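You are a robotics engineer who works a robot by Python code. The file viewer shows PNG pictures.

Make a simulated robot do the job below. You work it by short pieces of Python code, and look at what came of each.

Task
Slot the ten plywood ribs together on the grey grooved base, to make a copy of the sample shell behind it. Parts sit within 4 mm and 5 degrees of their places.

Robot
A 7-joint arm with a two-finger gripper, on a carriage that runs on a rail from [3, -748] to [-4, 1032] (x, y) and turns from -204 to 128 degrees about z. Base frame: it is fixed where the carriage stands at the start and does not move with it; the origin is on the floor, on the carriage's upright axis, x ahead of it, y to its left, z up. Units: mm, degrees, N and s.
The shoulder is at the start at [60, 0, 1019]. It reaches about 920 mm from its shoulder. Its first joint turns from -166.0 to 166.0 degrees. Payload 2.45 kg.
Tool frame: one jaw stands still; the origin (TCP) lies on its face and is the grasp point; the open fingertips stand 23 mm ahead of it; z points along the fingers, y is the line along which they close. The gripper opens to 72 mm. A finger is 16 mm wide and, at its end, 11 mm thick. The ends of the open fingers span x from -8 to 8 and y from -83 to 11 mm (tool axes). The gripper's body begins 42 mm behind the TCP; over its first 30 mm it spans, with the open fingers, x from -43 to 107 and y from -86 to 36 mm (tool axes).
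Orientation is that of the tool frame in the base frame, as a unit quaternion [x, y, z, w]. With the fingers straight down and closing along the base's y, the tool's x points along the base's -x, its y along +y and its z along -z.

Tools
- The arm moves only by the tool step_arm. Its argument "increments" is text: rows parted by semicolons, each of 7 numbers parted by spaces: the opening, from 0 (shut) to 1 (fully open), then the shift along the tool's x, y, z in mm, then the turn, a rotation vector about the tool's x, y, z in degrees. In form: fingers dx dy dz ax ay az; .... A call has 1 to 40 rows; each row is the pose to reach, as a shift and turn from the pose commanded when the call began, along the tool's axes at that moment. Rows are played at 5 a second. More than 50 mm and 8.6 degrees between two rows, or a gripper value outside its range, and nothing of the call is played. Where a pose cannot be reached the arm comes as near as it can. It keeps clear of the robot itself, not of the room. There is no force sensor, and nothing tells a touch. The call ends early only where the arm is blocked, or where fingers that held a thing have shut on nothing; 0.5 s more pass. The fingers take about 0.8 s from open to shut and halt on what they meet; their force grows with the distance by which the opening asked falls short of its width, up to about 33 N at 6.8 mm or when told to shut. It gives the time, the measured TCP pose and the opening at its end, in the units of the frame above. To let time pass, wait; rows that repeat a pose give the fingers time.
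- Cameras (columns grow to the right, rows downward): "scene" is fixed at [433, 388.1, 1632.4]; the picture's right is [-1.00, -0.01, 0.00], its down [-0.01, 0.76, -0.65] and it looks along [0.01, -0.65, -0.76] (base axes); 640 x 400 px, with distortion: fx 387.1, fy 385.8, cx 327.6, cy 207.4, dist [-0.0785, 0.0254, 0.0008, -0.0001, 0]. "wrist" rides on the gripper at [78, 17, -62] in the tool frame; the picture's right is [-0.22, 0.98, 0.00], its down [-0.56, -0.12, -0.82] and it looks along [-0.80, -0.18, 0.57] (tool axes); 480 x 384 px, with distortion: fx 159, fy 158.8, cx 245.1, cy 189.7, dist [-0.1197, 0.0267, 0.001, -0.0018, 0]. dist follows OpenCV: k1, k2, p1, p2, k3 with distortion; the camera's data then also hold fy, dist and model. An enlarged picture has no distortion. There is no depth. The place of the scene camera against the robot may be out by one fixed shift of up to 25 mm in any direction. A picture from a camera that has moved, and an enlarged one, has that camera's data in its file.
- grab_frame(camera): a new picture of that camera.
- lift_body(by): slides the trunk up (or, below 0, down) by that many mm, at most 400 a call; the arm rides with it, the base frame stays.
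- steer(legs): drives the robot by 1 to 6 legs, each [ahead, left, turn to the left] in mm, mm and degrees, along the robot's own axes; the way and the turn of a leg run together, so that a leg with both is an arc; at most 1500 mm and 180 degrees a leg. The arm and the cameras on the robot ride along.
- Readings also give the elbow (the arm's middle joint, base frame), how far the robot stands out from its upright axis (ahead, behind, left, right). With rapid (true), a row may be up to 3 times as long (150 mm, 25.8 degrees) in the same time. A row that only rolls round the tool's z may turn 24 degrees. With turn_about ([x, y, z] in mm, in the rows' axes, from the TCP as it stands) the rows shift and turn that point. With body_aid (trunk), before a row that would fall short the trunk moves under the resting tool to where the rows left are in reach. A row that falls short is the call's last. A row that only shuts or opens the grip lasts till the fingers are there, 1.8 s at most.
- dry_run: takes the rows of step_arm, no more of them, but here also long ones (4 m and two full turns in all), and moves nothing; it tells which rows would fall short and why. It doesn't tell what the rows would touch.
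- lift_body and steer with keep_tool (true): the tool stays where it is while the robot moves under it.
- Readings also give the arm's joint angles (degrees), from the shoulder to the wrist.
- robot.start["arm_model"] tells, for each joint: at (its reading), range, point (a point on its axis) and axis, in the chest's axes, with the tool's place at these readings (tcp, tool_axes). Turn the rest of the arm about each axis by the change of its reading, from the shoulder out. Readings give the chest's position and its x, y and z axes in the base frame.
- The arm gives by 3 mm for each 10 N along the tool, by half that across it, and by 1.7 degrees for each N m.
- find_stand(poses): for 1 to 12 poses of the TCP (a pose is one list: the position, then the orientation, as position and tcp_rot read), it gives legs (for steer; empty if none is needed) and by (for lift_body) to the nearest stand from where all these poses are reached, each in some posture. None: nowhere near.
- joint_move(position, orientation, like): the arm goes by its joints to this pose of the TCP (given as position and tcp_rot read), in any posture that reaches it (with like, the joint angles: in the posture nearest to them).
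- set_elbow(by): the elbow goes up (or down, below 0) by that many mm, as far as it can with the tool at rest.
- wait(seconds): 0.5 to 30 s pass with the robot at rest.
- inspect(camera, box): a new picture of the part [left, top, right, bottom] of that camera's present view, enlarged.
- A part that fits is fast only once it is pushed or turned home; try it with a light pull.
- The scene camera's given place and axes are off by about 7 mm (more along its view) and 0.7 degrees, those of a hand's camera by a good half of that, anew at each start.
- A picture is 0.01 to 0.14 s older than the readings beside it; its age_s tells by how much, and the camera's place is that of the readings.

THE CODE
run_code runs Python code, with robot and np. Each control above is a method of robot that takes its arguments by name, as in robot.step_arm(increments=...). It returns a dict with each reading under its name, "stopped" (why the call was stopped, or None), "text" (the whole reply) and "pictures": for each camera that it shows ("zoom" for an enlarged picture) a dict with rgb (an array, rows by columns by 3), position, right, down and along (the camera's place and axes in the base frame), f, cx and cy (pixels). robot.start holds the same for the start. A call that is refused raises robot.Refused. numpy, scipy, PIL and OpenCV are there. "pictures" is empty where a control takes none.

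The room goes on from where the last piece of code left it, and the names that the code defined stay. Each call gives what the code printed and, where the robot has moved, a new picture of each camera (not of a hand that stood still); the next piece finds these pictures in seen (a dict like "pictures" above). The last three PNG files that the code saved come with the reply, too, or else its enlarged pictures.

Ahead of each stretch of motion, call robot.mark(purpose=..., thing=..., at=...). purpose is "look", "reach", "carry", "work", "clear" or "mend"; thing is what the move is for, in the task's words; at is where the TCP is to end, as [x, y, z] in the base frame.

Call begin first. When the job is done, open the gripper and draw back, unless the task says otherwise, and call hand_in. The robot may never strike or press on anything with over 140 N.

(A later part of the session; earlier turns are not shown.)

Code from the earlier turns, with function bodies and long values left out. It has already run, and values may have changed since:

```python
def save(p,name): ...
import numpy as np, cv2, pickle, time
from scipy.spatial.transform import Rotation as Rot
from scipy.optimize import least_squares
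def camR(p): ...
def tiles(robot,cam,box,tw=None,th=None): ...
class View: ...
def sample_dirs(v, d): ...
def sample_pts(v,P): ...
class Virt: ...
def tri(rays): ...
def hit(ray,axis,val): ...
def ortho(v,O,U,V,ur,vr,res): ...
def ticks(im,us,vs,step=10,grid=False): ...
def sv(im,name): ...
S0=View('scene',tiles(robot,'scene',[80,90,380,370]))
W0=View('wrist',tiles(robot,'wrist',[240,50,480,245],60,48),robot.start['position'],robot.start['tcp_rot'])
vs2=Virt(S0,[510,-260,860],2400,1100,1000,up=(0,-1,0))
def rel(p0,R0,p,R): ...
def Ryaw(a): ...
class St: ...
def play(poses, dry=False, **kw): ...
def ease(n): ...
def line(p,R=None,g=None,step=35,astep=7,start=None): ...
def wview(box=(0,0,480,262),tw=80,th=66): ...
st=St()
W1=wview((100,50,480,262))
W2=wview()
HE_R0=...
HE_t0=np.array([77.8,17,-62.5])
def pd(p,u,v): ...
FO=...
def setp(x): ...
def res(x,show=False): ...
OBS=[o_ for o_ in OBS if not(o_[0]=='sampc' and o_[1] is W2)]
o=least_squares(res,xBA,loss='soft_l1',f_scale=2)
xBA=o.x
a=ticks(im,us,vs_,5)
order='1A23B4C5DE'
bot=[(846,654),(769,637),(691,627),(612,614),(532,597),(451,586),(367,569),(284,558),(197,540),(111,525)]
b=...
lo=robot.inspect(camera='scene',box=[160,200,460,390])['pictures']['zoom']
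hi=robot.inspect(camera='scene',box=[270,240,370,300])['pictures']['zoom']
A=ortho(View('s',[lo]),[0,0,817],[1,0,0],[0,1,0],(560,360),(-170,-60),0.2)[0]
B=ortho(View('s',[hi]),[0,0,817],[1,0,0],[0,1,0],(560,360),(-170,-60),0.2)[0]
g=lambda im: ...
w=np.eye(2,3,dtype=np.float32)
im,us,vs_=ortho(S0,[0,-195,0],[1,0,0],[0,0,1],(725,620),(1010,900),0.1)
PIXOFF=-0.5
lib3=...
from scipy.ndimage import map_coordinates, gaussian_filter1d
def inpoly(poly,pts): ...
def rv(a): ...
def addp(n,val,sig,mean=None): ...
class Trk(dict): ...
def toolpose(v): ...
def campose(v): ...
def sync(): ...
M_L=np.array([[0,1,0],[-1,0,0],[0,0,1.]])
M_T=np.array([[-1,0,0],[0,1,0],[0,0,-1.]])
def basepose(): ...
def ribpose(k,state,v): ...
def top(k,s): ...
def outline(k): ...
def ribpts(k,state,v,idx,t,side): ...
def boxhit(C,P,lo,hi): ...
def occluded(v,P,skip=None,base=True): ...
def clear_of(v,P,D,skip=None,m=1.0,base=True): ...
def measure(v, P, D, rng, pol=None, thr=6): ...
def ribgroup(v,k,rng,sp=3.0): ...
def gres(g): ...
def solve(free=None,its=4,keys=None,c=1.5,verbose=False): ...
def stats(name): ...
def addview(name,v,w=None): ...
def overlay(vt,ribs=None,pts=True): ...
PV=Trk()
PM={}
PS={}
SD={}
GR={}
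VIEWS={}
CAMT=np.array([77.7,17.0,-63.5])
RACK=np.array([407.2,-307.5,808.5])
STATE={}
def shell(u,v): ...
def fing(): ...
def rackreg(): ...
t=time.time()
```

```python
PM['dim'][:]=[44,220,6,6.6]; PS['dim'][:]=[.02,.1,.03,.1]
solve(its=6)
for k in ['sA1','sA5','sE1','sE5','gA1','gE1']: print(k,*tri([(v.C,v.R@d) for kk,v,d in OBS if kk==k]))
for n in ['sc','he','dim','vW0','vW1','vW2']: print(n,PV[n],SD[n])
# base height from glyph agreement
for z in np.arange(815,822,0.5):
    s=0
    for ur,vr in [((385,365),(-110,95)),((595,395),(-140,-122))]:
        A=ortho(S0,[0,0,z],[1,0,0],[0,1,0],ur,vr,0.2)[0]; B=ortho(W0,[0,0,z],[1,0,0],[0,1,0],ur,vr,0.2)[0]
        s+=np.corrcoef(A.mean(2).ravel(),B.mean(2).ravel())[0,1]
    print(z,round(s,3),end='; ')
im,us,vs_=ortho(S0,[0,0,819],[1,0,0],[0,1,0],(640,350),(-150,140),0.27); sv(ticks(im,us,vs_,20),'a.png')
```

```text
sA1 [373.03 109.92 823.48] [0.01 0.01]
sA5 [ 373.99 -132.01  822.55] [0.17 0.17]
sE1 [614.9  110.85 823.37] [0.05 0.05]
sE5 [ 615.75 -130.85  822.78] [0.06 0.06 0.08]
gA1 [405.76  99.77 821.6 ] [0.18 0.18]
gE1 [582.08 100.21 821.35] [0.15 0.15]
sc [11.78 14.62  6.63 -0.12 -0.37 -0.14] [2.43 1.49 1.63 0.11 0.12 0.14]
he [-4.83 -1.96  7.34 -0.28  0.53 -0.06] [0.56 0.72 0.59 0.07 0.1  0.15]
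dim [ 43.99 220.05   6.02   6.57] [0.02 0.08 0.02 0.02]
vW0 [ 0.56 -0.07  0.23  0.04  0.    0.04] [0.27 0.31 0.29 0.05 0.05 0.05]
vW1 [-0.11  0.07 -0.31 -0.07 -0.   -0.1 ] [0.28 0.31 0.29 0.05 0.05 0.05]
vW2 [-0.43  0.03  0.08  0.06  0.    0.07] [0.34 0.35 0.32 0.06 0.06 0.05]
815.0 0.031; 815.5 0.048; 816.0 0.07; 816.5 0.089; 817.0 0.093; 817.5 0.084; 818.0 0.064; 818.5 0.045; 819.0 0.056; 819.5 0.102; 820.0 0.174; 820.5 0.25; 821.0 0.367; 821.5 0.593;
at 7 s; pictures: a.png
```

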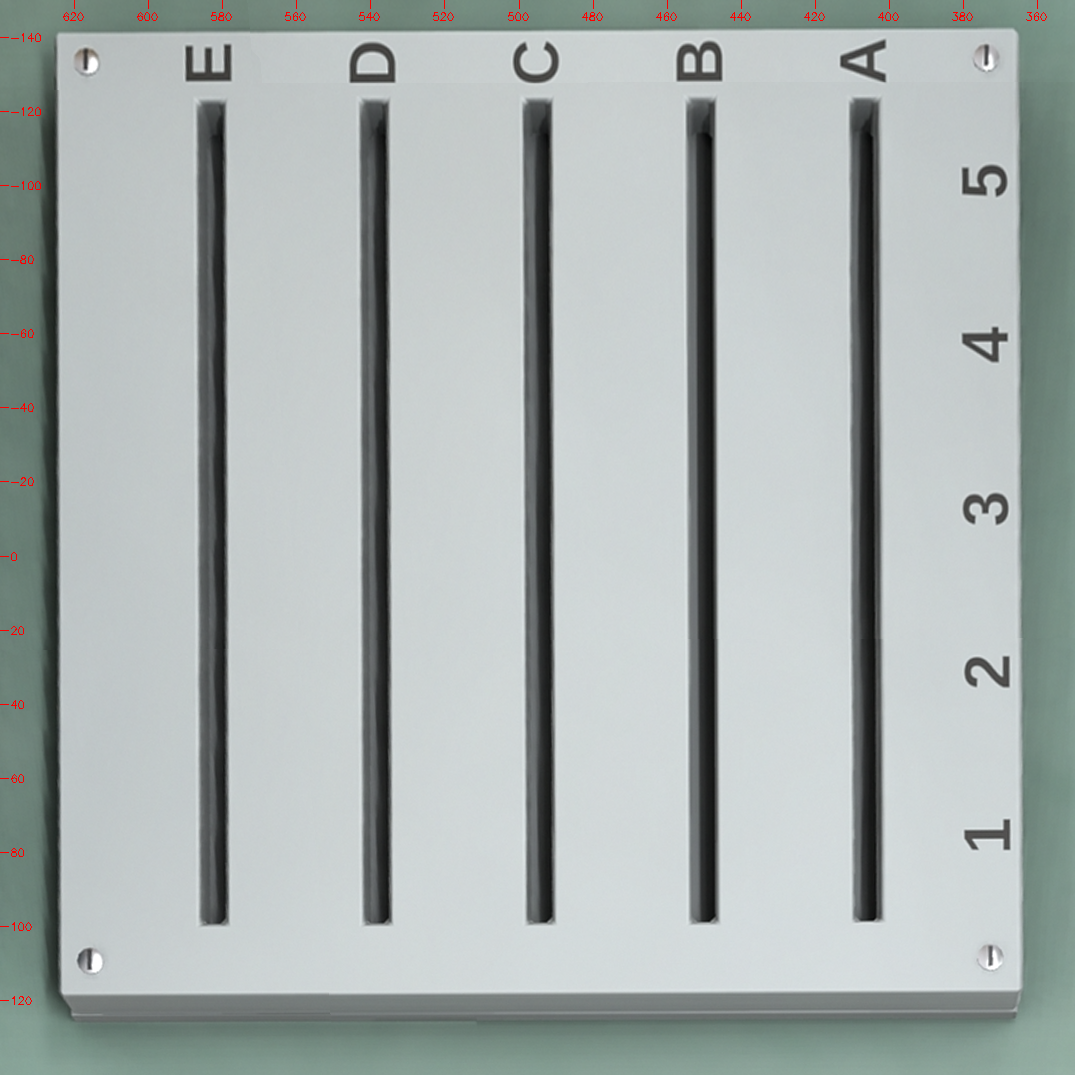

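```python
lib4=r'''
def bortho(v,ur,vr,res,z=0):
    B,RB=basepose(); return ortho(v,B+[0,0,z],RB[:,0],RB[:,1],ur,vr,res)
def glyphpts(sel):
    B,RB=basepose(); o=PV['gl'].reshape(-1,2)[GI[sel]]
    return B+np.c_[GP[sel]+o,np.full(len(sel),PV['glz'][0])]@RB.T, np.c_[-GN[sel,1],GN[sel,0],np.zeros(len(sel))]@RB.T
def glyphgroup(v,rng):
    sel=np.arange(len(GP)); P,D=glyphpts(sel); B,RB=basepose()
    sel=sel[clear_of(v,P,D,m=1.5,base=False)]
    if len(sel)<5: return None
    P,D=glyphpts(sel); ok,d,sg=measure(v,P,D,rng,pol=np.c_[GN[sel],np.zeros(len(sel))]@RB.T,thr=5); sel=sel[ok]
    if len(sel)<5: return None
    return dict(v=v,fn=lambda: glyphpts(sel),d=d[ok],sg=sg[ok])
def groovegroup(v,rng):
    nm='gw'+v.name
    if nm not in PV: addp(nm,[3.9],.4)
    I,S,Y=[a.ravel() for a in np.meshgrid(np.arange(5)-2,[-1,1],np.arange(-105,106,5.))]
    def f(I,S,Y):
        B,RB=basepose(); return B+np.c_[I*PV['dim'][0]+S*PV[nm][0],Y,0*Y-0.2]@RB.T, np.tile(RB[:,1],(len(Y),1))
    P,D=f(I,S,Y); P2,_=f(I,-S,Y); C,R=campose(v)
    k=clear_of(v,P,D,m=1.2,base=False)&clear_of(v,P2,D,m=1.2,base=False)&(np.abs((P[:,0]+P2[:,0])/2-C[0])<0.45*(C[2]-P[:,2]))
    if k.sum()<5: return None
    I,S,Y=I[k],S[k],Y[k]; ok,d,sg=measure(v,P[k],D[k],rng,pol=np.c_[S,0*S,0*S],thr=5); I,S,Y=I[ok],S[ok],Y[ok]
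    if ok.sum()<5: return None
    return dict(v=v,fn=lambda: f(I,S,Y),d=d[ok],sg=sg[ok],w=0.05,I=I,S=S,Y=Y)
def remeasure(v,rng,ribs=None,base=True):
    for k in (v.state if ribs is None else ribs): GR[v.name,k]=ribgroup(v,k,rng)
    if base: GR[v.name,'gl']=glyphgroup(v,rng); GR[v.name,'gr']=groovegroup(v,rng)
'''
open('lib4.py','w').write(lib4); exec(lib4)
PV['base'][:]=[494.4,-10.9,822,0,0,0.22]; PM['base'][:]=PV['base']
GP=[];GN=[];GI=[]
cs=[((i-2)*44,-121) for i in range(5)]+[(-120.5,(2-j)*44) for j in range(5)]
for gi,(cx,cy) in enumerate(cs):
    im,us,vs_=bortho(S0,(cx-8,cx+8),(cy-7.5,cy+7.5),0.04); g=cv2.GaussianBlur(im.mean(2).astype(np.float32),(0,0),3)
    th=(np.percentile(g,4)+np.percentile(g,80))/2; cn,_=cv2.findContours((g<th).astype(np.uint8),cv2.RETR_LIST,cv2.CHAIN_APPROX_NONE)
    gy,gx=np.gradient(cv2.GaussianBlur(g,(0,0),4))
    for c in cn:
        c=c[:,0]
        if len(c)<100: continue
        nn=np.c_[gx[c[:,1],c[:,0]],gy[c[:,1],c[:,0]]]; nn/=np.linalg.norm(nn,axis=1)[:,None]
        for i in range(0,len(c),18):
            if nn[(i+14)%len(c)]@nn[i-14]>0.85: GP.append(np.array([us[c[i,0]],vs_[c[i,1]]])+0.02*nn[i]); GN.append(nn[i]); GI.append(gi)
GP=np.array(GP);GN=np.array(GN);GI=np.array(GI); print(np.bincount(GI))
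addp('gl',np.zeros(20),1.0); addp('glz',[0.1],0.15)
for rng in (2,1,0.7):
    for v in VIEWS.values(): remeasure(v,min(rng,0.8),base=False); remeasure(v,rng,ribs='')
    solve()
for n in VIEWS: stats(n)
for n in ['sc','he','dim','base','gl','glz','gwS0']: print(n,PV[n],SD[n])
for gi in range(10):
    q=GP[GI==gi]+PV['gl'].reshape(-1,2)[gi]; print(gi,(q.min(0)+q.max(0))/2,end=' ')
a=[ticks(*bortho(S0,(x+12,x-12),(y-12,y+12),0.08),2,True) for y in (-111,111) for x in (88,0,-88)]
b=[ticks(*bortho(S0,(x+12,x-12),(y-12,y+12),0.08),2,True) for y in (-121,121) for x in (121,)]
sv(np.vstack([np.hstack(a[:3]+b[:1]),np.hstack(a[3:]+b[1:])]),'a.png')
```

```text
[56 76 64 81 72 41 50 42 44 54]
W0  1:177/0.03 A:208/0.05 2:124/0.03 3:139/0.03 B:176/0.06 4:129/0.03 C:160/0.05 5:128/0.04 D:128/0.05 E:70/0.07 gl:580/0.03
S0  1:100/0.07 A:109/0.20 2:77/0.04 3:287/0.06 B:276/0.06 4:308/0.03 C:307/0.05 5:322/0.04 D:335/0.03 E:347/0.03 gl:580/0.03 gr:430/0.09
W1  1:173/0.04 A:199/0.05 2:120/0.05 3:138/0.04 B:169/0.05 4:127/0.04 C:153/0.05 5:128/0.04 D:118/0.05 E:57/0.13 gl:580/0.05
W2  1:117/0.05 A:196/0.04 2:188/0.03 3:234/0.05 B:245/0.03 4:180/0.03 C:248/0.04 5:153/0.03 D:227/0.02 E:193/0.04
sc [11.31 14.67  7.32 -0.1  -0.48 -0.17] [2.27 1.19 1.12 0.08 0.06 0.14]
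he [-5.02 -1.96  7.35 -0.25  0.46 -0.05] [0.53 0.71 0.58 0.05 0.06 0.14]
dim [ 43.99 220.06   6.02   6.57] [0.01 0.07 0.02 0.02]
base [495.22 -10.38 822.66   0.01   0.01   0.21] [1.29 0.82 0.68 0.03 0.03 0.15]
gl [-0.05  0.01 -0.05  0.02 -0.04 -0.16 -0.01 -0.12 -0.04 -0.14  0.07 -0.08  0.07  0.08 -0.01  0.11 -0.01  0.09 -0.02  0.18] [0.13 0.32 0.11 0.32 0.12 0.33 0.12 0.33 0.12 0.35 0.13 0.33 0.1  0.33 0.1  0.33 0.11 0.33 0.11 0.33]
glz [0.14] [0.15]
gwS0 [3.84] [0.05]
0 [ -87.65 -120.47] 1 [ -43.63 -120.54] 2 [   0.34 -120.34] 3 [  44.37 -120.64] 4 [  88.44 -120.33] 5 [-120.17   87.7 ] 6 [-120.27   44.18] 7 [-120.17    0.09] 8 [-120.13  -43.6 ] 9 [-120.22  -88.1 ]
at 7 s; pictures: a.png
```

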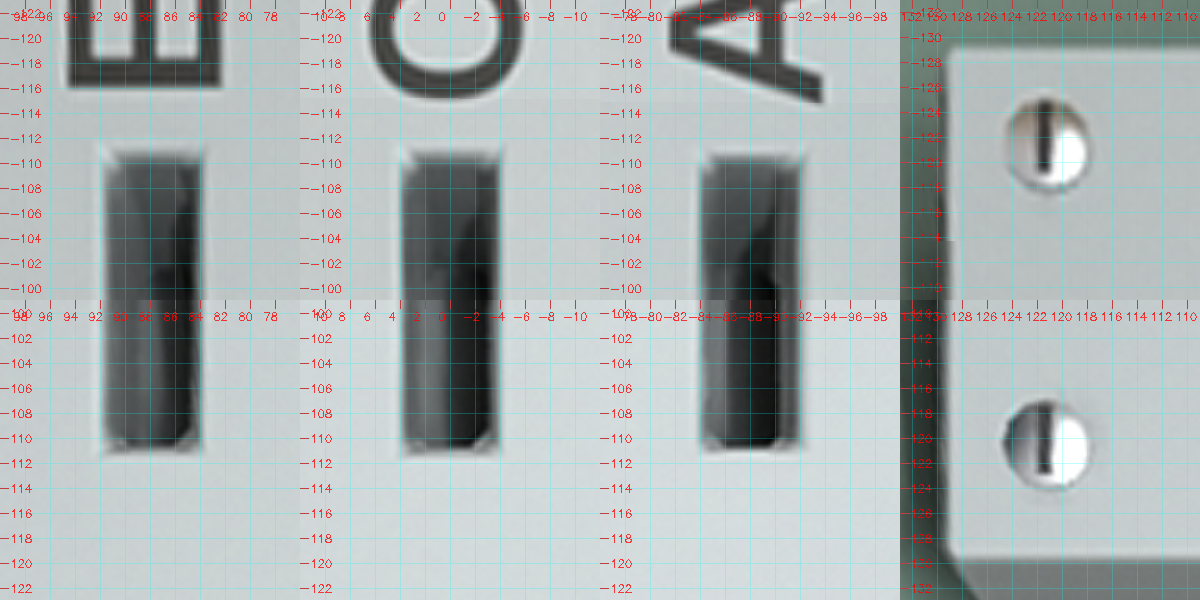

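```python
PM['gl'][:]=PV['gl']; PS['gl'][:]=0.1
def tortho(v,O,U,V,ur,vr,res):
    Tp,TR=toolpose(v if v.cam=='wrist' else v.w); return ortho(v,Tp+TR@np.array(O,float),TR@np.array(U,float),TR@np.array(V,float),ur,vr,res)
WF=View('wrist',tiles(robot,'wrist',[125,140,290,265],60,48)); WF.C,WF.R,WF.name=W2.C,W2.R,'W2'
a=ticks(*tortho(W1,[0,-72,0],[1,0,0],[0,0,1],(20,-20),(-35,35),0.1),4,True)
b=ticks(*tortho(WF,[0,-44.9,0],[1,0,0],[0,0,1],(20,-20),(-35,35),0.1),4,True)
c=ticks(*tortho(WF,[8,0,0],[0,1,0],[0,0,1],(-15,25),(-35,35),0.1),4,True)
sv(np.hstack([a,b,c]),'a.png')
```

```text
Traceback (most recent call last):
  File "code19", line 7, in <module>
    b=ticks(*tortho(WF,[0,-44.9,0],[1,0,0],[0,0,1],(20,-20),(-35,35),0.1),4,True)
             ~~~~~~^^^^^^^^^^^^^^^^^^^^^^^^^^^^^^^^^^^^^^^^^^^^^^^^^^^^^^
  File "code19", line 4, in tortho
    Tp,TR=toolpose(v if v.cam=='wrist' else v.w); return ortho(v,Tp+TR@np.array(O,float),TR@np.array(U,float),TR@np.array(V,float),ur,vr,res)
          ~~~~~~~~^^^^^^^^^^^^^^^^^^^^^^^^^^^^^^
AttributeError: 'View' object has no attribute 'Tp0'
at 7 s; pictures: 111_zoom.png, 112_zoom.png, 113_zoom.png
```

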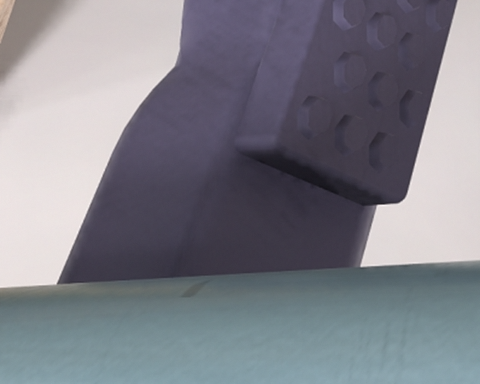

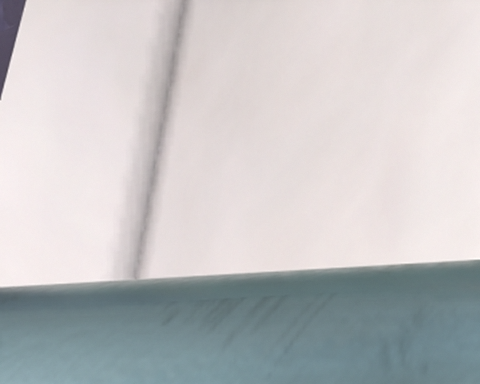

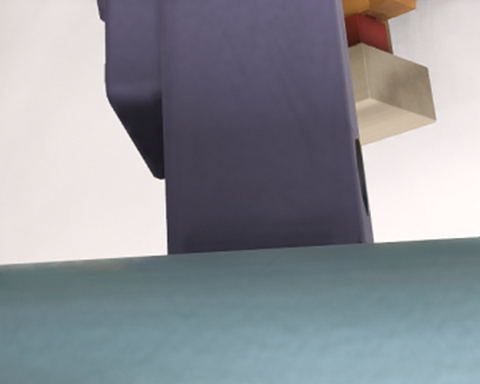

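```python
W2.tl+=WF.tl
b=ticks(*tortho(W2,[0,-44.9,0],[1,0,0],[0,0,1],(20,-20),(-35,35),0.1),4,True)
c=ticks(*tortho(W2,[8,0,0],[0,1,0],[0,0,1],(-15,25),(-35,35),0.1),4,True)
sv(np.hstack([a,b,c]),'a.png')
```

```text
at 7 s; pictures: a.png
```

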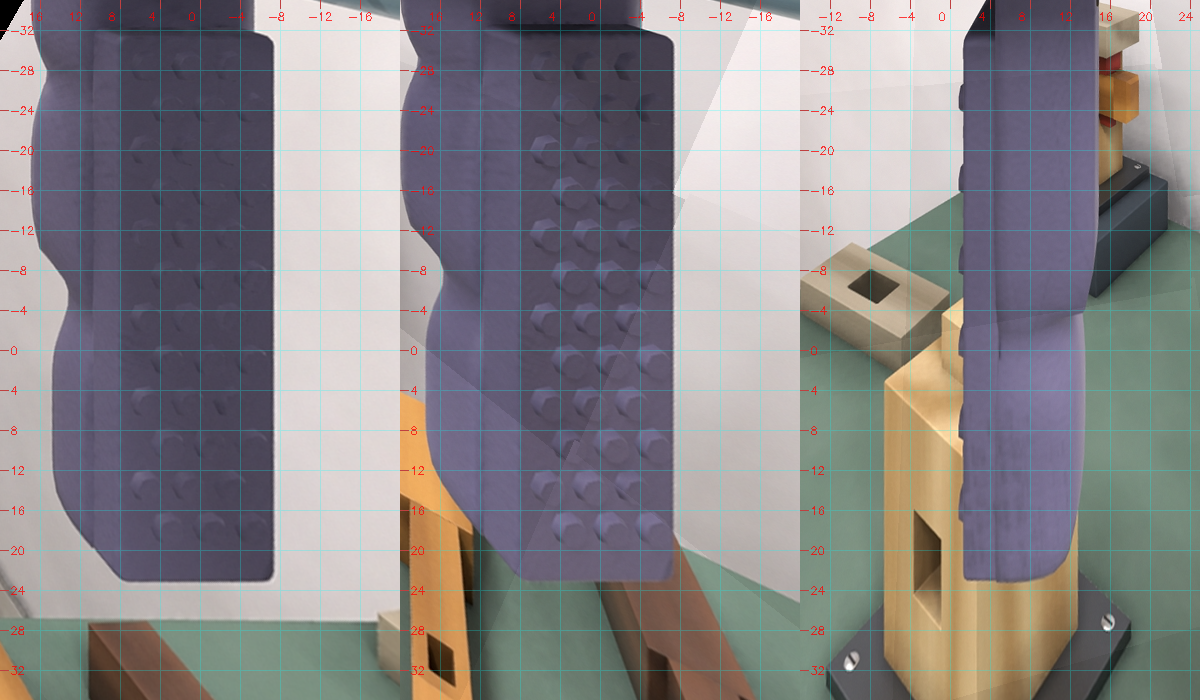

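```python
Tp,TR=toolpose(W2); C,R=campose(W2)
FD=[((Tp+TR@np.array(p))-C)@R for p in ([8,1.3,-28],[8,1.3,20],[8,3,22.9])]
def fing2():
    x=PV['he']; c=HE_t0+x[:3]; Rr=rv(x[3:])@HE_R0; q=[hit((c,Rr@d),0,7.5) for d in FD]
    return np.array([(q[0][1]-0.1)/0.35,(q[1][1]-0.1)/0.35,(q[0][1]-q[1][1])/0.1,(q[2][2]-23)/0.6])
GR['f','f2']=dict(res=fing2); solve()
for n in ['sc','he','dim','base','rackE','vW0','vW1','vW2']: print(n,PV[n],SD[n])
RACK=PV['rack1'][:3].copy()
DEPTH={k:7 for k in order}; DEPTH['1']=-3; DEPTH['2']=2
def grasp(k,gap=0.0,up=0.0):
    p,Rr=ribpose(k,STATE[k],None)
    return p+Rr@np.array([22,3+gap,top(k,22)-DEPTH[k]+up]), Ryaw(-90+PV[STATE[k]+k][5])
p,R=grasp('E',3,42)
print(p)
print(play([(0.22,p,R),(0.22,p+[0,0,-42],R),(0,p+[0,0,20],R),(0,np.array([690,-200,1150]),R),(0,np.array([585,-32,1100]),R),(0,np.array([585,-32,935]),R)],dry=True))
robot.mark(purpose='reach',thing='plywood rib E',at=[round(float(x),1) for x in grasp('E')[0]])
r=play([(0.22,a,b) for g,a,b in line(p,R)])
W3=addview('W3',wview()); 
S3=addview('S3',View('scene',tiles(robot,'scene',[190,70,290,190])),W3)
sv(Virt(W3,[660,-360,1020],700,1100,900,up=(0,-1,0)).im,'a.png'); sv(Virt(S3,[690,-330,1070],2400,700,700,up=(0,-1,0)).im,'b.png')
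```

```text
sc [10.6  13.87  7.12 -0.09 -0.49 -0.13] [2.05 0.95 0.95 0.06 0.05 0.13]
he [-5.23 -2.97  7.52 -0.26  0.47 -0.09] [0.41 0.29 0.44 0.05 0.06 0.13]
dim [ 43.99 220.05   6.01   6.57] [0.01 0.06 0.02 0.02]
base [494.93 -11.13 822.48   0.01   0.     0.24] [1.08 0.65 0.58 0.03 0.03 0.13]
rackE [ 694.2  -310.42  925.58   -0.01   -0.08    0.25] [0.55 1.03 1.3  0.04 0.09 0.13]
vW0 [ 0.37 -0.14  0.17  0.01  0.01  0.05] [0.26 0.28 0.25 0.05 0.05 0.05]
vW1 [-0.26  0.06 -0.27 -0.09  0.02 -0.1 ] [0.26 0.28 0.26 0.05 0.05 0.05]
vW2 [-0.09  0.13  0.1   0.07 -0.04  0.06] [0.28 0.34 0.26 0.05 0.05 0.05]
[ 700.05 -332.36 1095.67]
every row is in reach
t 9.9 cmd [ 700.05 -332.36 1095.67] read-cmd [-0.95  0.06 -1.87] rot [-0.08  0.08 -0.01] grip 15.3 stopped: None q [13.7, 46.8, 11.1, 49.4, -39.7, 101.8, 52.8] chest [1.0, -226.9, 1019.1]
at 10 s; pictures: scene, wrist, a.png, b.png
```

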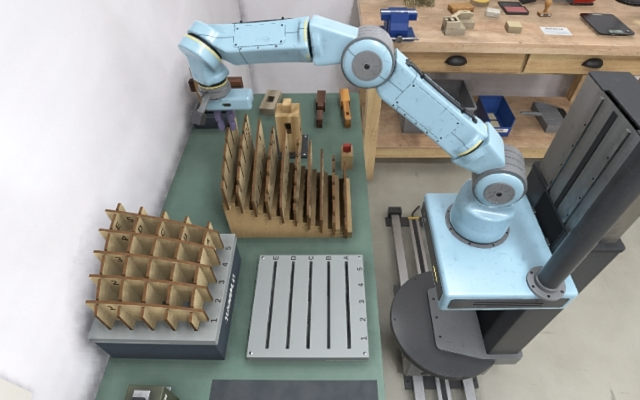

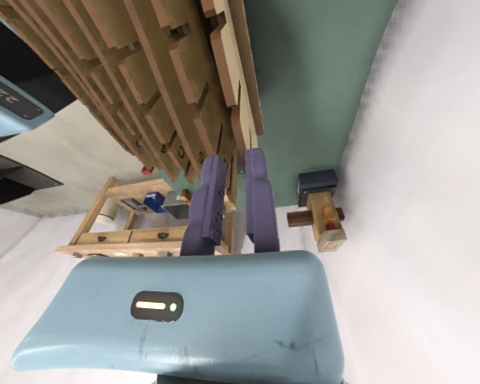

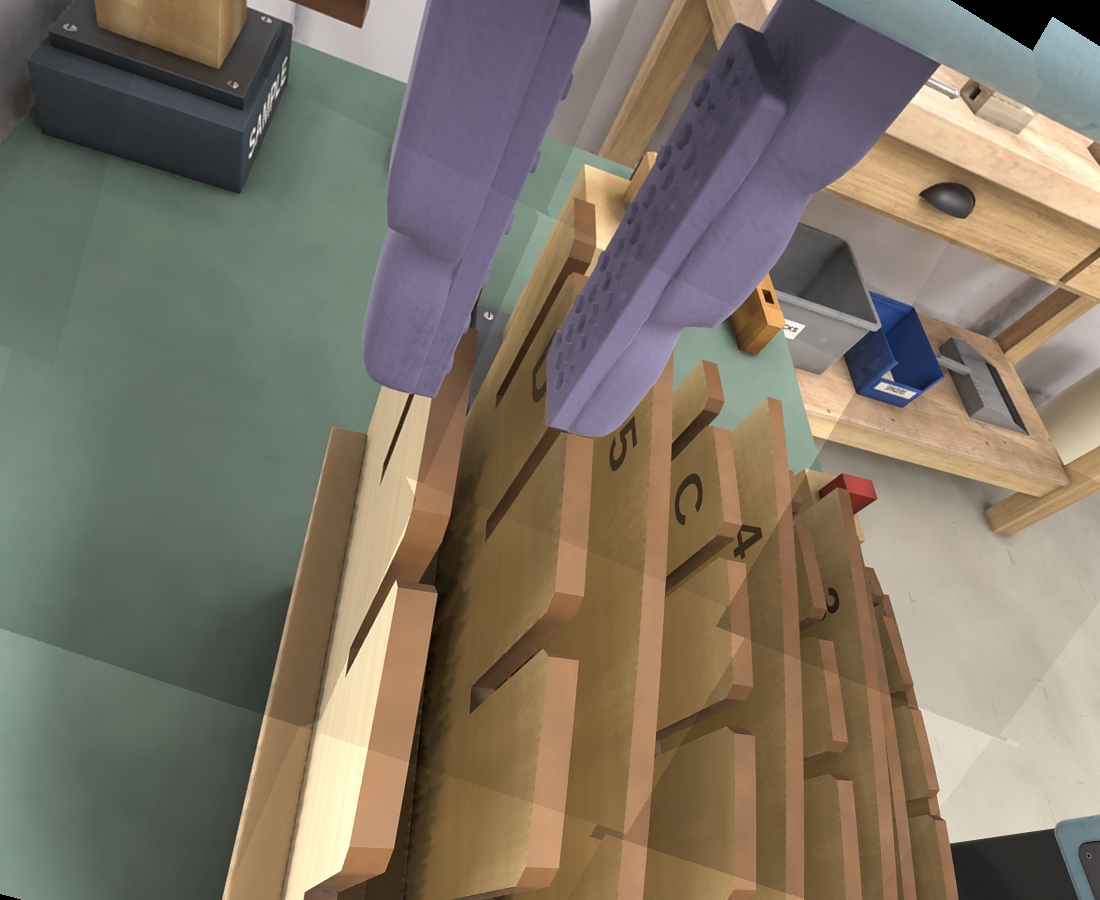

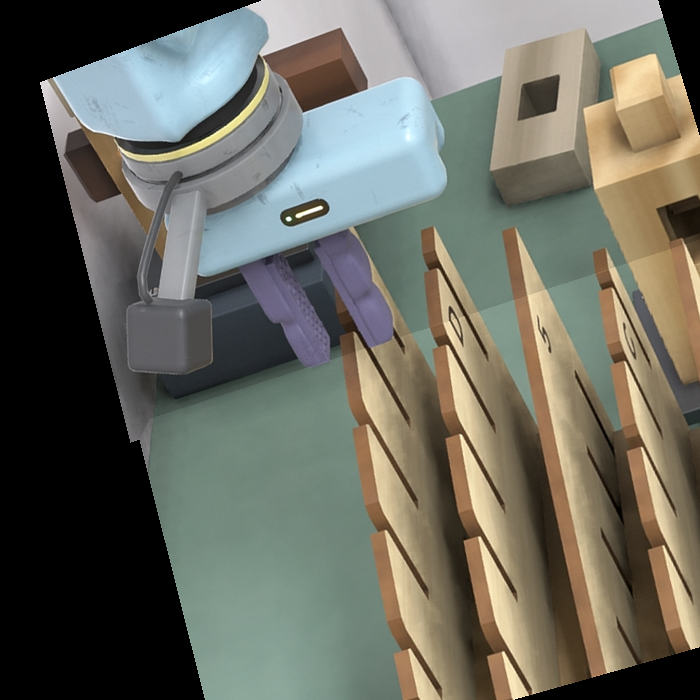

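```python
def locate(v,rngs=(2.5,1.5,0.8),free=()):
    for rng in rngs:
        remeasure(v,rng); solve(free=lambda n:n in ('v'+v.name,'gw'+v.name)+tuple(free),keys=lambda kk:kk[0]==v.name,c=4 if rng>1.6 else 1.5,its=6)
    stats(v.name)
def cmderr(v):
    Tp,TR=toolpose(v); return np.r_[Tp-v.cp,np.degrees((Rot.from_matrix(TR)*v.cR.inv()).as_rotvec())]
locate(W3); print(PV['vW3'])
solve()
for v in (W0,S0,W1,W2,W3): remeasure(v,0.7)
solve()
for n in VIEWS: stats(n)
for n in ['sc','he','dim','base','rackE','vW0','vW1','vW2','vW3']: print(n,PV[n],SD[n])
for v in (W1,W2,W3): print(cmderr(v))
for k in order: print(k,PV['rack'+k],PV['top'+k],PV['sb'+k])
sv(overlay(Virt(W3,[660,-360,1020],600,900,800,up=(0,-1,0))),'a.png')
```

```text
W3  1:24/0.06 A:94/0.21 2:80/0.05 3:111/0.05 B:87/0.03 4:110/0.04 C:152/0.03 5:80/0.02 D:215/0.04 E:111/0.03
[-0.16 -0.45  0.85  0.04 -0.16  0.03]
W0  1:177/0.03 A:207/0.04 2:118/0.03 3:135/0.03 B:168/0.06 4:125/0.04 C:153/0.05 5:124/0.04 D:120/0.05 E:55/0.06 gl:580/0.03
S0  1:114/0.09 A:109/0.28 2:77/0.04 3:287/0.07 B:275/0.05 4:306/0.04 C:306/0.05 5:317/0.05 D:335/0.03 E:347/0.03 gl:580/0.03 gr:430/0.09
W1  1:174/0.04 A:198/0.06 2:119/0.05 3:136/0.04 B:169/0.04 4:124/0.04 C:153/0.04 5:123/0.04 D:118/0.05 E:55/0.15 gl:580/0.05
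W2  1:115/0.04 A:193/0.03 2:186/0.03 3:234/0.05 B:245/0.03 4:178/0.03 C:248/0.04 5:153/0.03 D:227/0.03 E:193/0.04
W3  1:24/0.03 A:91/0.04 2:80/0.03 3:109/0.03 B:88/0.02 4:110/0.02 C:150/0.02 5:80/0.02 D:214/0.03 E:110/0.02
S3 
sc [10.87 14.35  6.61 -0.12 -0.44 -0.11] [1.17 0.81 0.86 0.06 0.04 0.07]
he [-5.39 -3.07  7.57 -0.28  0.51 -0.12] [0.31 0.26 0.41 0.04 0.05 0.08]
dim [ 43.99 220.06   6.03   6.58] [0.01 0.06 0.01 0.02]
base [494.57 -10.97 822.14   0.01   0.03   0.26] [0.62 0.35 0.5  0.03 0.03 0.07]
rackE [ 694.03 -310.16  925.22   -0.01   -0.      0.27] [0.35 0.46 1.27 0.04 0.06 0.07]
vW0 [ 0.4  -0.18  0.07 -0.    0.    0.04] [0.25 0.28 0.24 0.04 0.04 0.04]
vW1 [-0.24  0.03 -0.36 -0.1   0.02 -0.11] [0.26 0.28 0.25 0.04 0.05 0.04]
vW2 [-0.07  0.29 -0.1   0.03 -0.02  0.06] [0.23 0.24 0.22 0.04 0.04 0.04]
vW3 [-0.08 -0.09  0.39  0.01 -0.08  0.01] [0.32 0.36 0.27 0.05 0.05 0.04]
[ 0.16  0.42 -0.08 -0.06  0.07 -0.07]
[ 0.03  0.54  0.8  -0.14 -0.08 -0.02]
[-1.85 -0.33 -1.24 -0.02  0.03 -0.04]
1 [ 406.05 -311.51  808.18    0.01    0.05    0.22] [67.   16.93 -8.05 -0.1 ] [24.09 29.41 33.33 36.11 37.58]
A [ 437.87 -311.36  821.19   -0.02    0.11    0.24] [ 85.25  14.74 -14.23   0.04] [40.05 46.4  50.42 52.2  51.76]
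2 [ 470.04 -311.2   834.2     0.      0.01    0.22] [83.72 22.02 -8.11  0.08] [30.47 36.83 41.87 45.64 48.16]
3 [ 502.3  -311.03  847.21    0.01   -0.15    0.27] [95.91 27.25 -8.09  0.14] [34.39 41.77 47.7  52.7  55.97]
B [ 534.   -310.86  860.22    0.01    0.04    0.23] [ 99.83  20.04 -14.23   0.1 ] [45.02 52.38 57.54 60.37 61.01]
4 [ 565.97 -310.72  873.22   -0.02    0.06    0.23] [103.67  32.58  -8.11   0.05] [36.35 44.79 51.83 57.6  62.33]
C [ 598.02 -310.54  886.22    0.01    0.02    0.24] [111.87  25.36 -14.17   0.05] [48.96 57.41 63.58 70.45 67.97]
5 [ 629.97 -310.38  899.22   -0.01    0.05    0.22] [106.91  37.86  -8.04   0.03] [36.32 45.44 53.56 60.76 66.24]
D [ 662.   -310.29  912.22   -0.01    0.02    0.24] [121.38  30.54 -14.17  -0.04] [51.71 61.16 68.15 73.02 75.86]
E [ 694.03 -310.16  925.22   -0.01   -0.      0.27] [128.33  35.76 -14.16  -0.06] [52.93 63.6  71.76 77.43 81.22]
at 10 s; pictures: a.png
```

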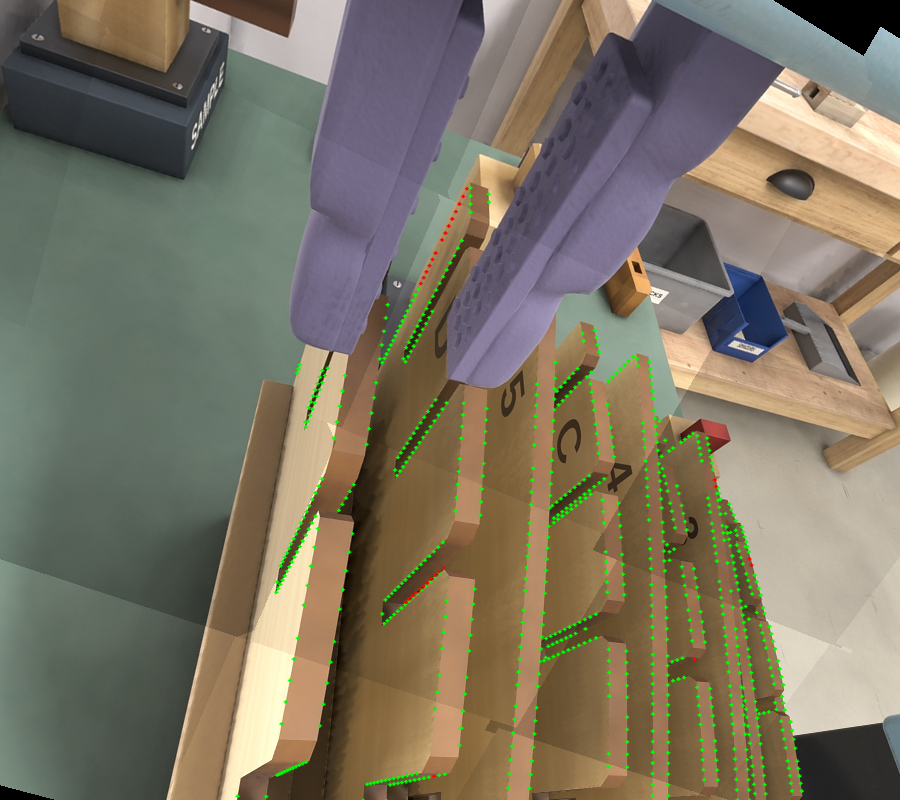

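```python
def corr(p,R,e): return np.array(p)-e[:3], Rot.from_rotvec(-np.radians(e[3:]))*R
def ribintool(k,v):
    p,Rr=ribpose(k,v.state[k],v); Tp,TR=toolpose(v); A=TR@M_T
    return np.r_[(p-Tp)@A,np.degrees(Rot.from_matrix(A.T@Rr).as_rotvec())]
NV=[4]
def look(box=(0,0,480,262),rngs=(2.5,1.5,0.8),fit=True,free=()):
    v=addview('W%d'%NV[0],wview(box)); NV[0]+=1
    if fit: locate(v,rngs,free); print(v.name,'dv',PV['v'+v.name],'cmderr',cmderr(v))
    return v
e=cmderr(W3)
p,R=corr(*grasp('E',0.9),e)
r=play(line(p,R,step=16))
W=look((0,0,400,262)); print(ribintool('E',W))
sv(overlay(Virt(W,grasp('E')[0]+[-3,10,-30],600,800,700,up=(0,-1,0))),'a.png')
```

```text
t 10.9 cmd [ 699.88 -331.81 1054.33] read-cmd [-0.18  0.31 -2.33] rot [-0.1   0.11 -0.06] grip 15.3 stopped: None q [14.2, 47.5, 11.6, 55.4, -36.5, 93.1, 57.3] chest [1.1, -226.9, 1019.1]
W4  1:6/0.05 A:62/0.02 2:22/0.02 3:88/0.03 B:66/0.02 4:110/0.02 C:113/0.02 5:81/0.01 D:134/0.03 E:115/0.02
W4 dv [ 0.21  0.45  1.85  0.01 -0.01 -0.05] cmderr [ 0.1   0.15 -0.33 -0.05  0.11 -0.11]
[ -21.59   -5.7  -128.77    0.08    0.03    0.07]
at 11 s; pictures: scene, wrist, a.png
```

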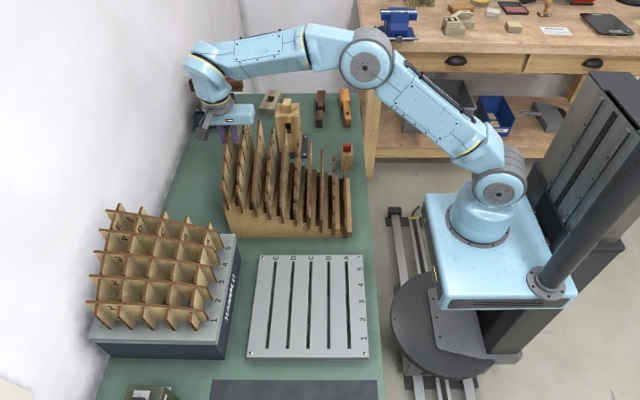

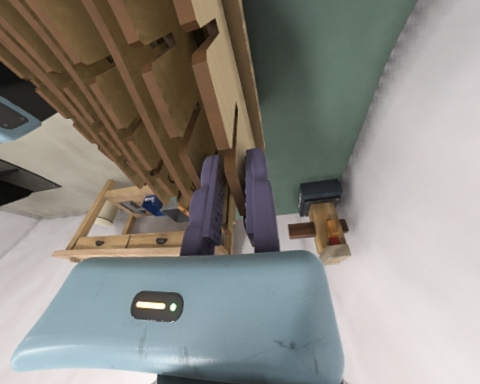

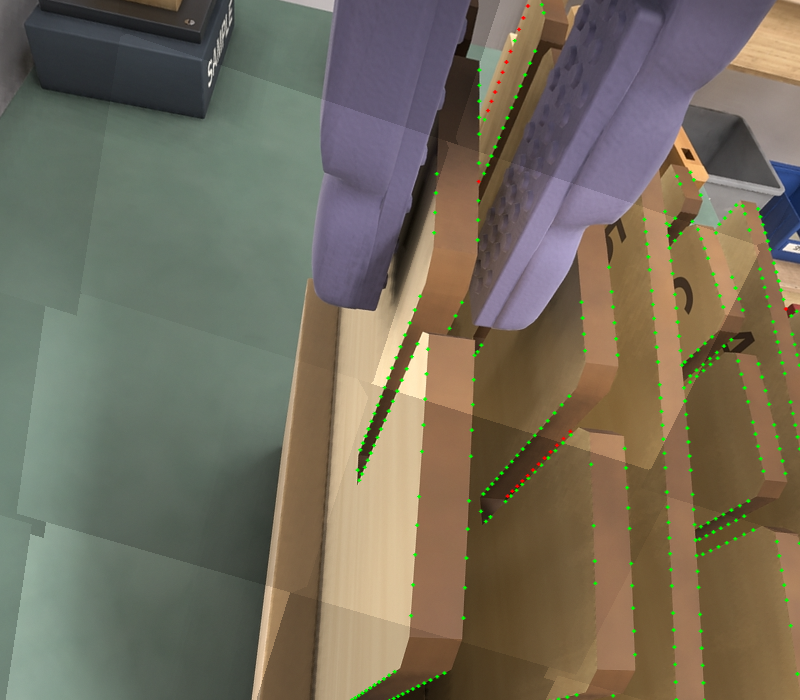

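```python
def gapof(k,v):
    x=ribintool(k,v); q=x[:3]+rv(x[3:])@np.array([22,3,-x[2]-8]); return -q[1]
print(gapof('E',W))
r=play(line(st.p+[-(gapof('E',W)-0.3),0,0]))
W=look((0,0,400,262)); print(ribintool('E',W),gapof('E',W))
sv(np.zeros((8,8,3),np.uint8),'a.png')
```

```text
2.8426699147035395
t 11.6 cmd [ 697.34 -331.81 1054.33] read-cmd [ 0.46 -1.29 -0.63] rot [-0.1   0.11  0.02] grip 15.3 stopped: None q [15.4, 47.1, 13.8, 56.5, -38.0, 92.6, 58.3] chest [1.0, -226.8, 1019.5]
W5  1:6/0.04 A:62/0.03 2:23/0.01 3:88/0.02 B:67/0.02 4:107/0.02 C:112/0.02 5:79/0.01 D:154/0.03 E:106/0.01
W5 dv [ 0.76  0.37 -0.08 -0.01 -0.07 -0.09] cmderr [ 0.57 -0.77 -1.08 -0.04  0.12 -0.12]
[ -22.47   -3.6  -128.02    0.09    0.02    0.08] 0.7705792178795945
at 12 s; pictures: scene, wrist, a.png
```

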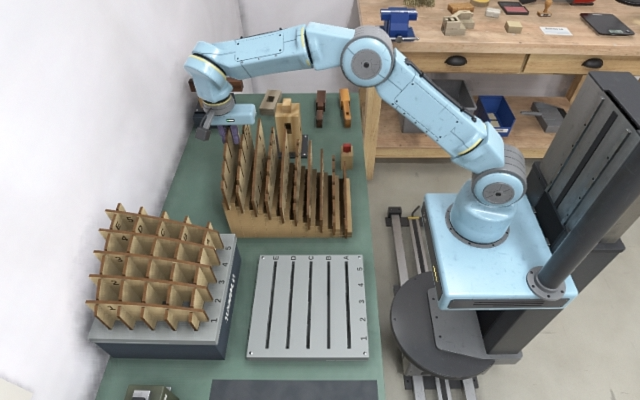

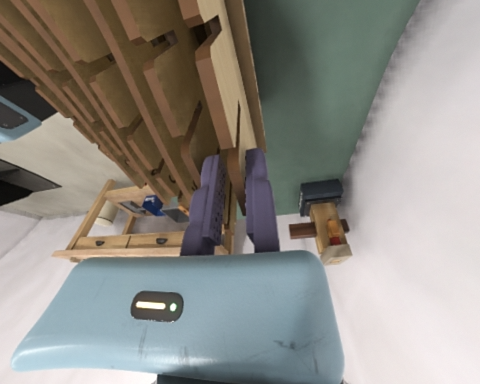

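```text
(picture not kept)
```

```python
for n in PV:
    if n.startswith('vW'): PS[n][:3]=0.7
_av=addview
def addview(name,v,w=None):
    v=_av(name,v,w)
    if v.cam=='wrist': PS['v'+name][:3]=0.7
    return v
def hold(k,x0,tag=''):
    STATE[k]='hand'+tag; addp('hand'+tag+k,x0,[3,1,3,1.5,3,1.5])
x0=ribintool('E',W); x0[1]=-3
r=play([(0,st.p,st.R)])
hold('E',x0,'0')
W=look((0,0,400,262),free=('hand0E',)); print(PV['hand0E'],SD['hand0E'],gapof('E',W)); print(ribpose('E','hand0',W)[0],PV['rackE'])
sv(overlay(Virt(W,toolpose(W)[0]+[-3,10,-30],600,800,700,up=(0,-1,0))),'a.png')
```

```text
t 12.3 cmd [ 697.34 -331.81 1054.33] read-cmd [ 0.26 -1.39 -0.53] rot [-0.1   0.11 -0.06] grip 6.2 stopped: None q [15.4, 47.1, 13.8, 56.5, -37.9, 92.6, 58.4] chest [1.0, -226.9, 1019.5]
W6  1:6/0.05 A:63/0.02 2:23/0.02 3:88/0.03 B:62/0.02 4:109/0.02 C:121/0.02 5:94/0.01 D:115/0.02 E:97/0.01
W6 dv [ 0.27  0.59 -0.34 -0.02 -0.04 -0.05] cmderr [-0.1  -0.69 -1.24 -0.05  0.14 -0.15]
[ -22.32   -3.14 -127.81    0.03   -0.07    0.11] [0.28 0.19 0.32 0.11 0.17 0.1 ] 0.1645769607522758
[ 693.79 -310.26  925.27] [ 694.03 -310.16  925.22   -0.01   -0.      0.27]
at 12 s; pictures: scene, wrist, a.png
```

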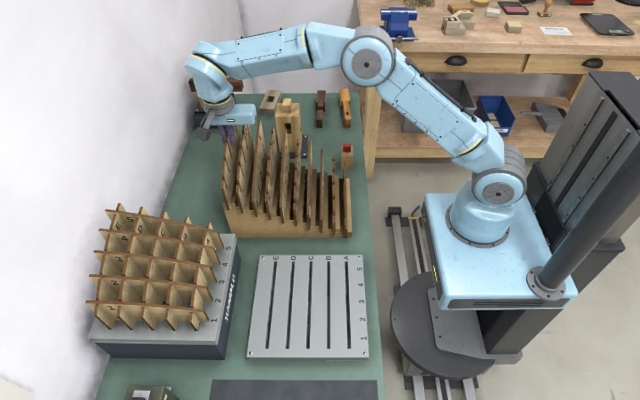

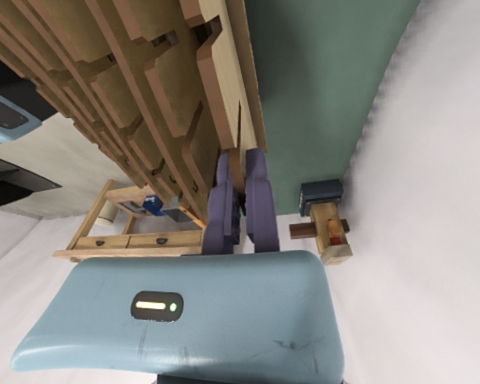

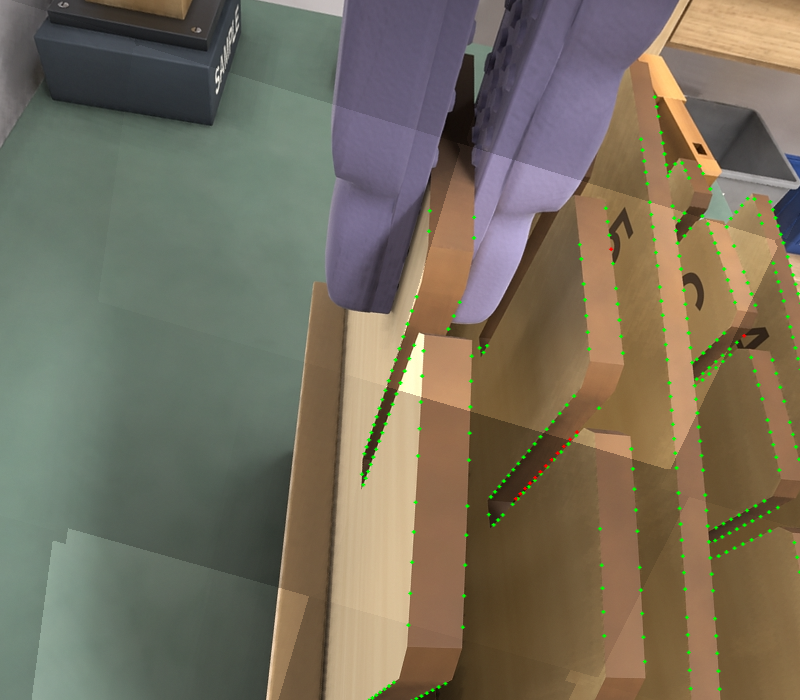

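```python
from scipy.spatial import cKDTree
SC=tri([(v.C,v.R@d) for kk,v,d in OBS if kk=='sampc']); print(SC); SC=SC[0]
lib5=r'''
def ribcloud(k,sp=3.0):
    O,_=outline(k); S,H=np.meshgrid(np.linspace(-109.9,109.9,int(220/sp)),np.arange(0.05,170,sp)); Q=np.c_[S.ravel(),H.ravel()]; Q=Q[inpoly(O,Q)]
    E=np.vstack([np.linspace(O[i],O[(i+1)%len(O)],max(2,int(np.linalg.norm(O[i]-O[(i+1)%len(O)])/2))) for i in range(len(O))]); Q=np.vstack([Q,E])
    return np.vstack([np.c_[Q[:,0],np.full(len(Q),n),Q[:,1]] for n in (-3,3)])
def boxcloud(lo,hi,sp=4):
    G=np.stack(np.meshgrid(*[np.linspace(a,b,max(2,int((b-a)/sp)+1)) for a,b in zip(lo,hi)],indexing='ij'),-1)
    m=np.ones(G.shape[:3],bool); m[1:-1,1:-1,1:-1]=False; return G[m]
def obstacles(skip=None):
    P=[]
    for k,s in STATE.items():
        if k==skip or s.startswith('hand'): continue
        p,R=ribpose(k,s,None); P.append(p+ribcloud(k)@R.T)
    for i in range(10):
        x=RACK[0]+32*i; z=RACK[2]+13*i; P.append(boxcloud([x-16,RACK[1]-101,800],[x+16,RACK[1]+102,z+16]))
    B,RB=basepose(); P.append(B+boxcloud([-130,-130,-20],[130,130,0]))
    P.append(boxcloud([SC[0]-2,SC[1]-2,800],[SC[0]+260,SC[1]+260,SC[2]]))
    U,V,T=np.meshgrid(np.linspace(-1,1,60),np.linspace(-1,1,60),np.linspace(0,1,20)); P.append(np.c_[SC[0]+130+110*U.ravel(),SC[1]+130-110*V.ravel(),SC[2]+((shell(U,V)-14)*T).ravel()])
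    P.append(boxcloud([525,-620,800],[620,-520,975])); P.append(boxcloud([365,-520,800],[420,-460,895]))
    return cKDTree(np.vstack(P))
def handcloud(gw):
    return np.vstack([boxcloud([-8,0,-42],[8,13,23],3),boxcloud([-8,-gw-13,-42],[8,-gw,23],3)]),np.vstack([boxcloud([-43,-88,-75],[25,38,-42]),boxcloud([60,-5,-90],[107,38,-42])])
def clearance(poses,k=None,skip=None,sub=3):
    T=obstacles(skip); out=[]; g0,p0,R0=st.g,st.p,st.R
    if k:
        x=PV[STATE[k]+k]; rc=(x[:3]+ribcloud(k,6)@rv(x[3:]).T)@M_T.T
    for g,p,R in poses:
        m=[1e3,1e3,1e3]
        for t in np.arange(1,sub+1)/sub:
            pp=p0+(p-p0)*t; RR=Rot.from_rotvec((R*R0.inv()).as_rotvec()*t)*R0; f,b=handcloud(max(6,72*(g0+(g-g0)*t)))
            for j,c in enumerate([f,b]+([rc] if k else [])): m[j]=min(m[j],T.query(pp+RR.apply(c),distance_upper_bound=60)[0].min(),60)
        out.append(m); g0,p0,R0=g,p,R
    out=np.array(out)
    print('fingers',out[:,0].round().astype(int).tolist()); print('body   ',out[:,1].round().astype(int).tolist())
    if k: print('rib    ',out[:,2].round().astype(int).tolist())
    return out
def path(wps,g=None,vmax=42,v0=9,acc=9,vend=6):
    # wps: list of (p,R,blend radius); rounded corners, smooth speed
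    g=st.g if g is None else g; K=42/7.5
    X=[np.r_[st.p,0,0,0]]+[np.r_[p,K*np.degrees((R*st.R.inv()).as_rotvec())] for p,R,b in wps]; pts=[X[0]]
    nrm=lambda d: np.maximum(np.linalg.norm(d[...,:3],axis=-1),np.linalg.norm(d[...,3:],axis=-1))
    for i in range(1,len(X)-1):
        a=X[i]-X[i-1]; b=X[i+1]-X[i]; rad=wps[i-1][2]; ra,rb=(rad,rad) if np.isscalar(rad) else rad
        A=X[i]-a*min(ra/nrm(a),1 if i==1 else .5); B=X[i]+b*min(rb/nrm(b),1 if i==len(X)-2 else .5)
        pts+=[(1-t)**2*A+2*t*(1-t)*X[i]+t*t*B for t in np.linspace(0,1,25)]
    pts=np.array(pts+[X[-1]]); s=np.r_[0,np.cumsum(nrm(np.diff(pts,axis=0))+1e-9)]; n=1
    while True:
        w=np.minimum(np.minimum(v0+acc*np.arange(n),vend+acc*np.arange(n)[::-1]),vmax)
        if w.sum()>=s[-1]: break
        n+=1
    ss=np.cumsum(w)/w.sum()*s[-1]; Y=np.stack([np.interp(ss,s,pts[:,j]) for j in range(6)],1)
    return [(g,y[:3],Rot.from_rotvec(np.radians(y[3:]/K))*st.R) for y in Y]
GD=16.0
def target(k):
    B,RB=basepose()
    if k in 'ABCDE': return B+RB@[('ABCDE'.index(k)-2)*44,0,-GD], RB@M_L
    return B+RB@[0,(3-int(k))*44,0], RB
def tcpfor(k,pr,Rr):
    x=PV[STATE[k]+k]; TR=Rr@rv(x[3:]).T@M_T.T; return pr-TR@M_T@x[:3], Rot.from_matrix(TR)
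def riberr(k,v):
    # rib pose against its place, in the rib's own axes (s,n,h)
    p,R=ribpose(k,v.state[k],v); pt,Rt=target(k); return np.r_[(p-pt)@Rt,np.degrees(Rot.from_matrix(Rt.T@R).as_rotvec())]
'''
open('lib5.py','w').write(lib5); exec(lib5)
pt,Rt=target('E'); ph,Rh=tcpfor('E',pt+[0,0,GD+8],Rt); print(ph)
rows=path([(st.p+[0,0,88],st.R,(58,60)),(np.array([676,-150,1140]),st.R,70),(ph+[0,0,125],Rh,(60,70)),(ph,Rh,0)],g=0)
print(len(rows)); clearance(rows,'E'); print(play(rows,dry=True))
```

```text
(array([ 670.98, -139.71,  910.83]), array([0., 0.]))
[585.89 -33.06 957.87]
17
fingers [13, 14, 27, 52, 60, 60, 60, 60, 60, 60, 60, 60, 60, 60, 60, 60, 60]
body    [52, 60, 60, 60, 60, 60, 60, 60, 60, 60, 60, 60, 60, 60, 60, 60, 60]
rib     [0, 1, 19, 24, 20, 15, 10, 1, 0, 13, 36, 56, 60, 50, 28, 14, 8]
every row is in reach
at 12 s; pictures: scene, wrist
```

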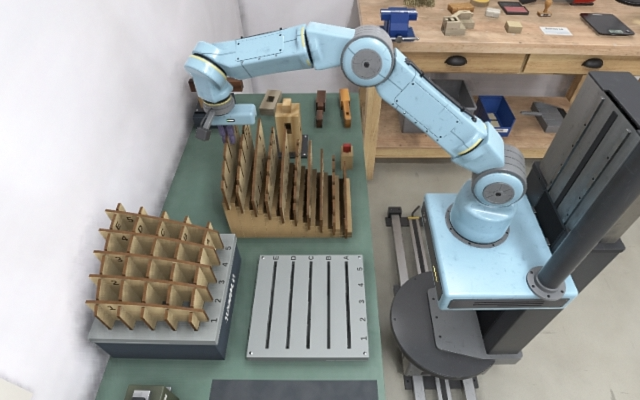

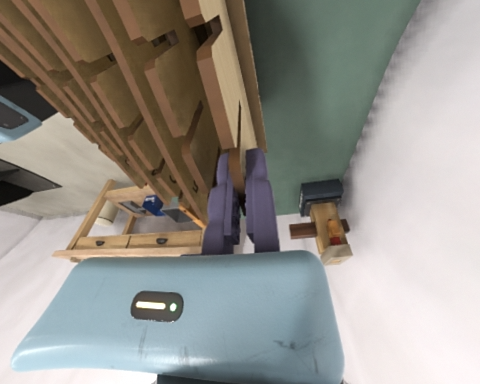

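```python
rows=path([(st.p+[0,0,105],st.R,(72,60)),(np.array([694,-130,1152]),st.R,60),(ph+[0,0,135],Rh,(60,80)),(ph,Rh,0)],g=0,v0=7,acc=7,vmax=38)
print(len(rows)); clearance(rows,'E'); print(play(rows,dry=True))
```

```text
20
fingers [13, 13, 21, 41, 60, 60, 60, 60, 60, 60, 60, 60, 60, 60, 60, 60, 60, 60, 60, 60]
body    [52, 60, 60, 60, 60, 60, 60, 60, 60, 60, 60, 60, 60, 60, 60, 60, 60, 60, 60, 60]
rib     [1, 0, 11, 26, 26, 26, 25, 25, 24, 22, 20, 22, 44, 59, 60, 60, 45, 26, 14, 8]
every row is in reach
at 12 s; pictures: scene, wrist
```

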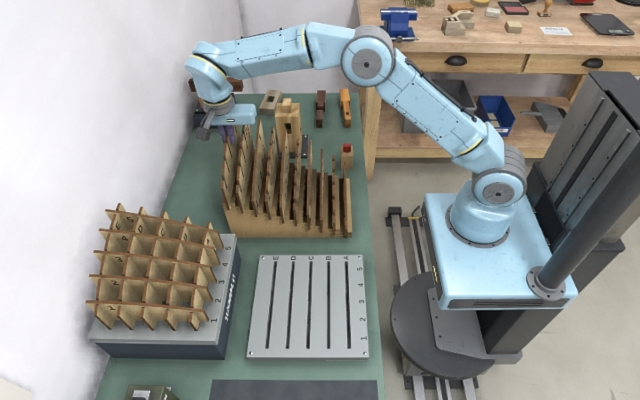

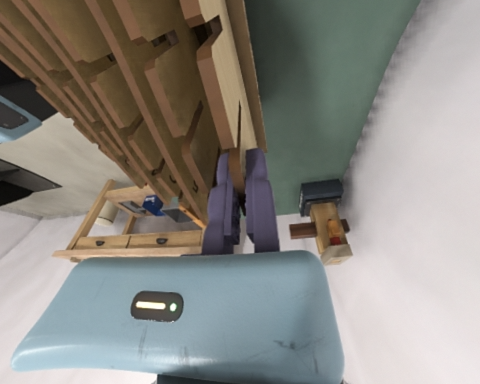

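```python
def at(p): return [round(float(x),1) for x in p]
ph,Rh=tcpfor('E',pt+[0,0,GD+12],Rt)
rows=path([(st.p+[0,0,105],st.R,(72,60)),(np.array([694,-130,1152]),st.R,60),(ph+[0,0,131],Rh,(60,80)),(ph,Rh,0)],g=0,v0=7,acc=7,vmax=38)
robot.mark(purpose='carry',thing='plywood rib E',at=at(tcpfor('E',pt,Rt)[0]))
r=play(rows)
hold('E',PV['hand0E'],'1')
W=look((0,0,400,262),free=('hand1E',)); print(PV['hand1E'],SD['hand1E']); print('riberr',riberr('E',W))
def slook(w,box=(205,190,385,370)):
    return addview('S'+w.name[1:],View('scene',tiles(robot,'scene',box)),w)
S=slook(W)
sv(overlay(Virt(W,pt+[0,-30,60],700,1000,1000,up=(0,-1,0))),'a.png')
remeasure(S,1.5,ribs='E'); stats(S.name)
sv(overlay(Virt(S,pt+[0,0,60],2400,800,900,up=(0,-1,0))),'b.png')
```

```text
t 16.6 cmd [585.89 -33.06 961.87] read-cmd [-0.09 -0.24 -1.37] rot [-0.16  0.02  0.09] grip 6.2 stopped: None q [-10.2, 39.2, 15.8, 89.9, -29.0, 61.6, 103.1] chest [1.5, -225.7, 1019.2]
W7  1:77/0.06 A:63/0.11 5:42/0.03 D:20/0.02 E:145/0.01 gl:386/0.03 gr:15/0.02
W7 dv [ 0.61 -0.42  0.63 -0.02  0.05 -0.02] cmderr [ 0.11 -0.79 -0.9  -0.08  0.04  0.07]
[ -22.21   -3.35 -127.87   -0.06   -0.11    0.37] [0.24 0.04 0.22 0.03 0.15 0.05]
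riberr [ 1.07 -0.25 27.01 -0.14 -0.12  0.33]
S7  E:142/0.05 gl:427/0.07 gr:304/0.08
at 17 s; pictures: scene, wrist, a.png, b.png
```

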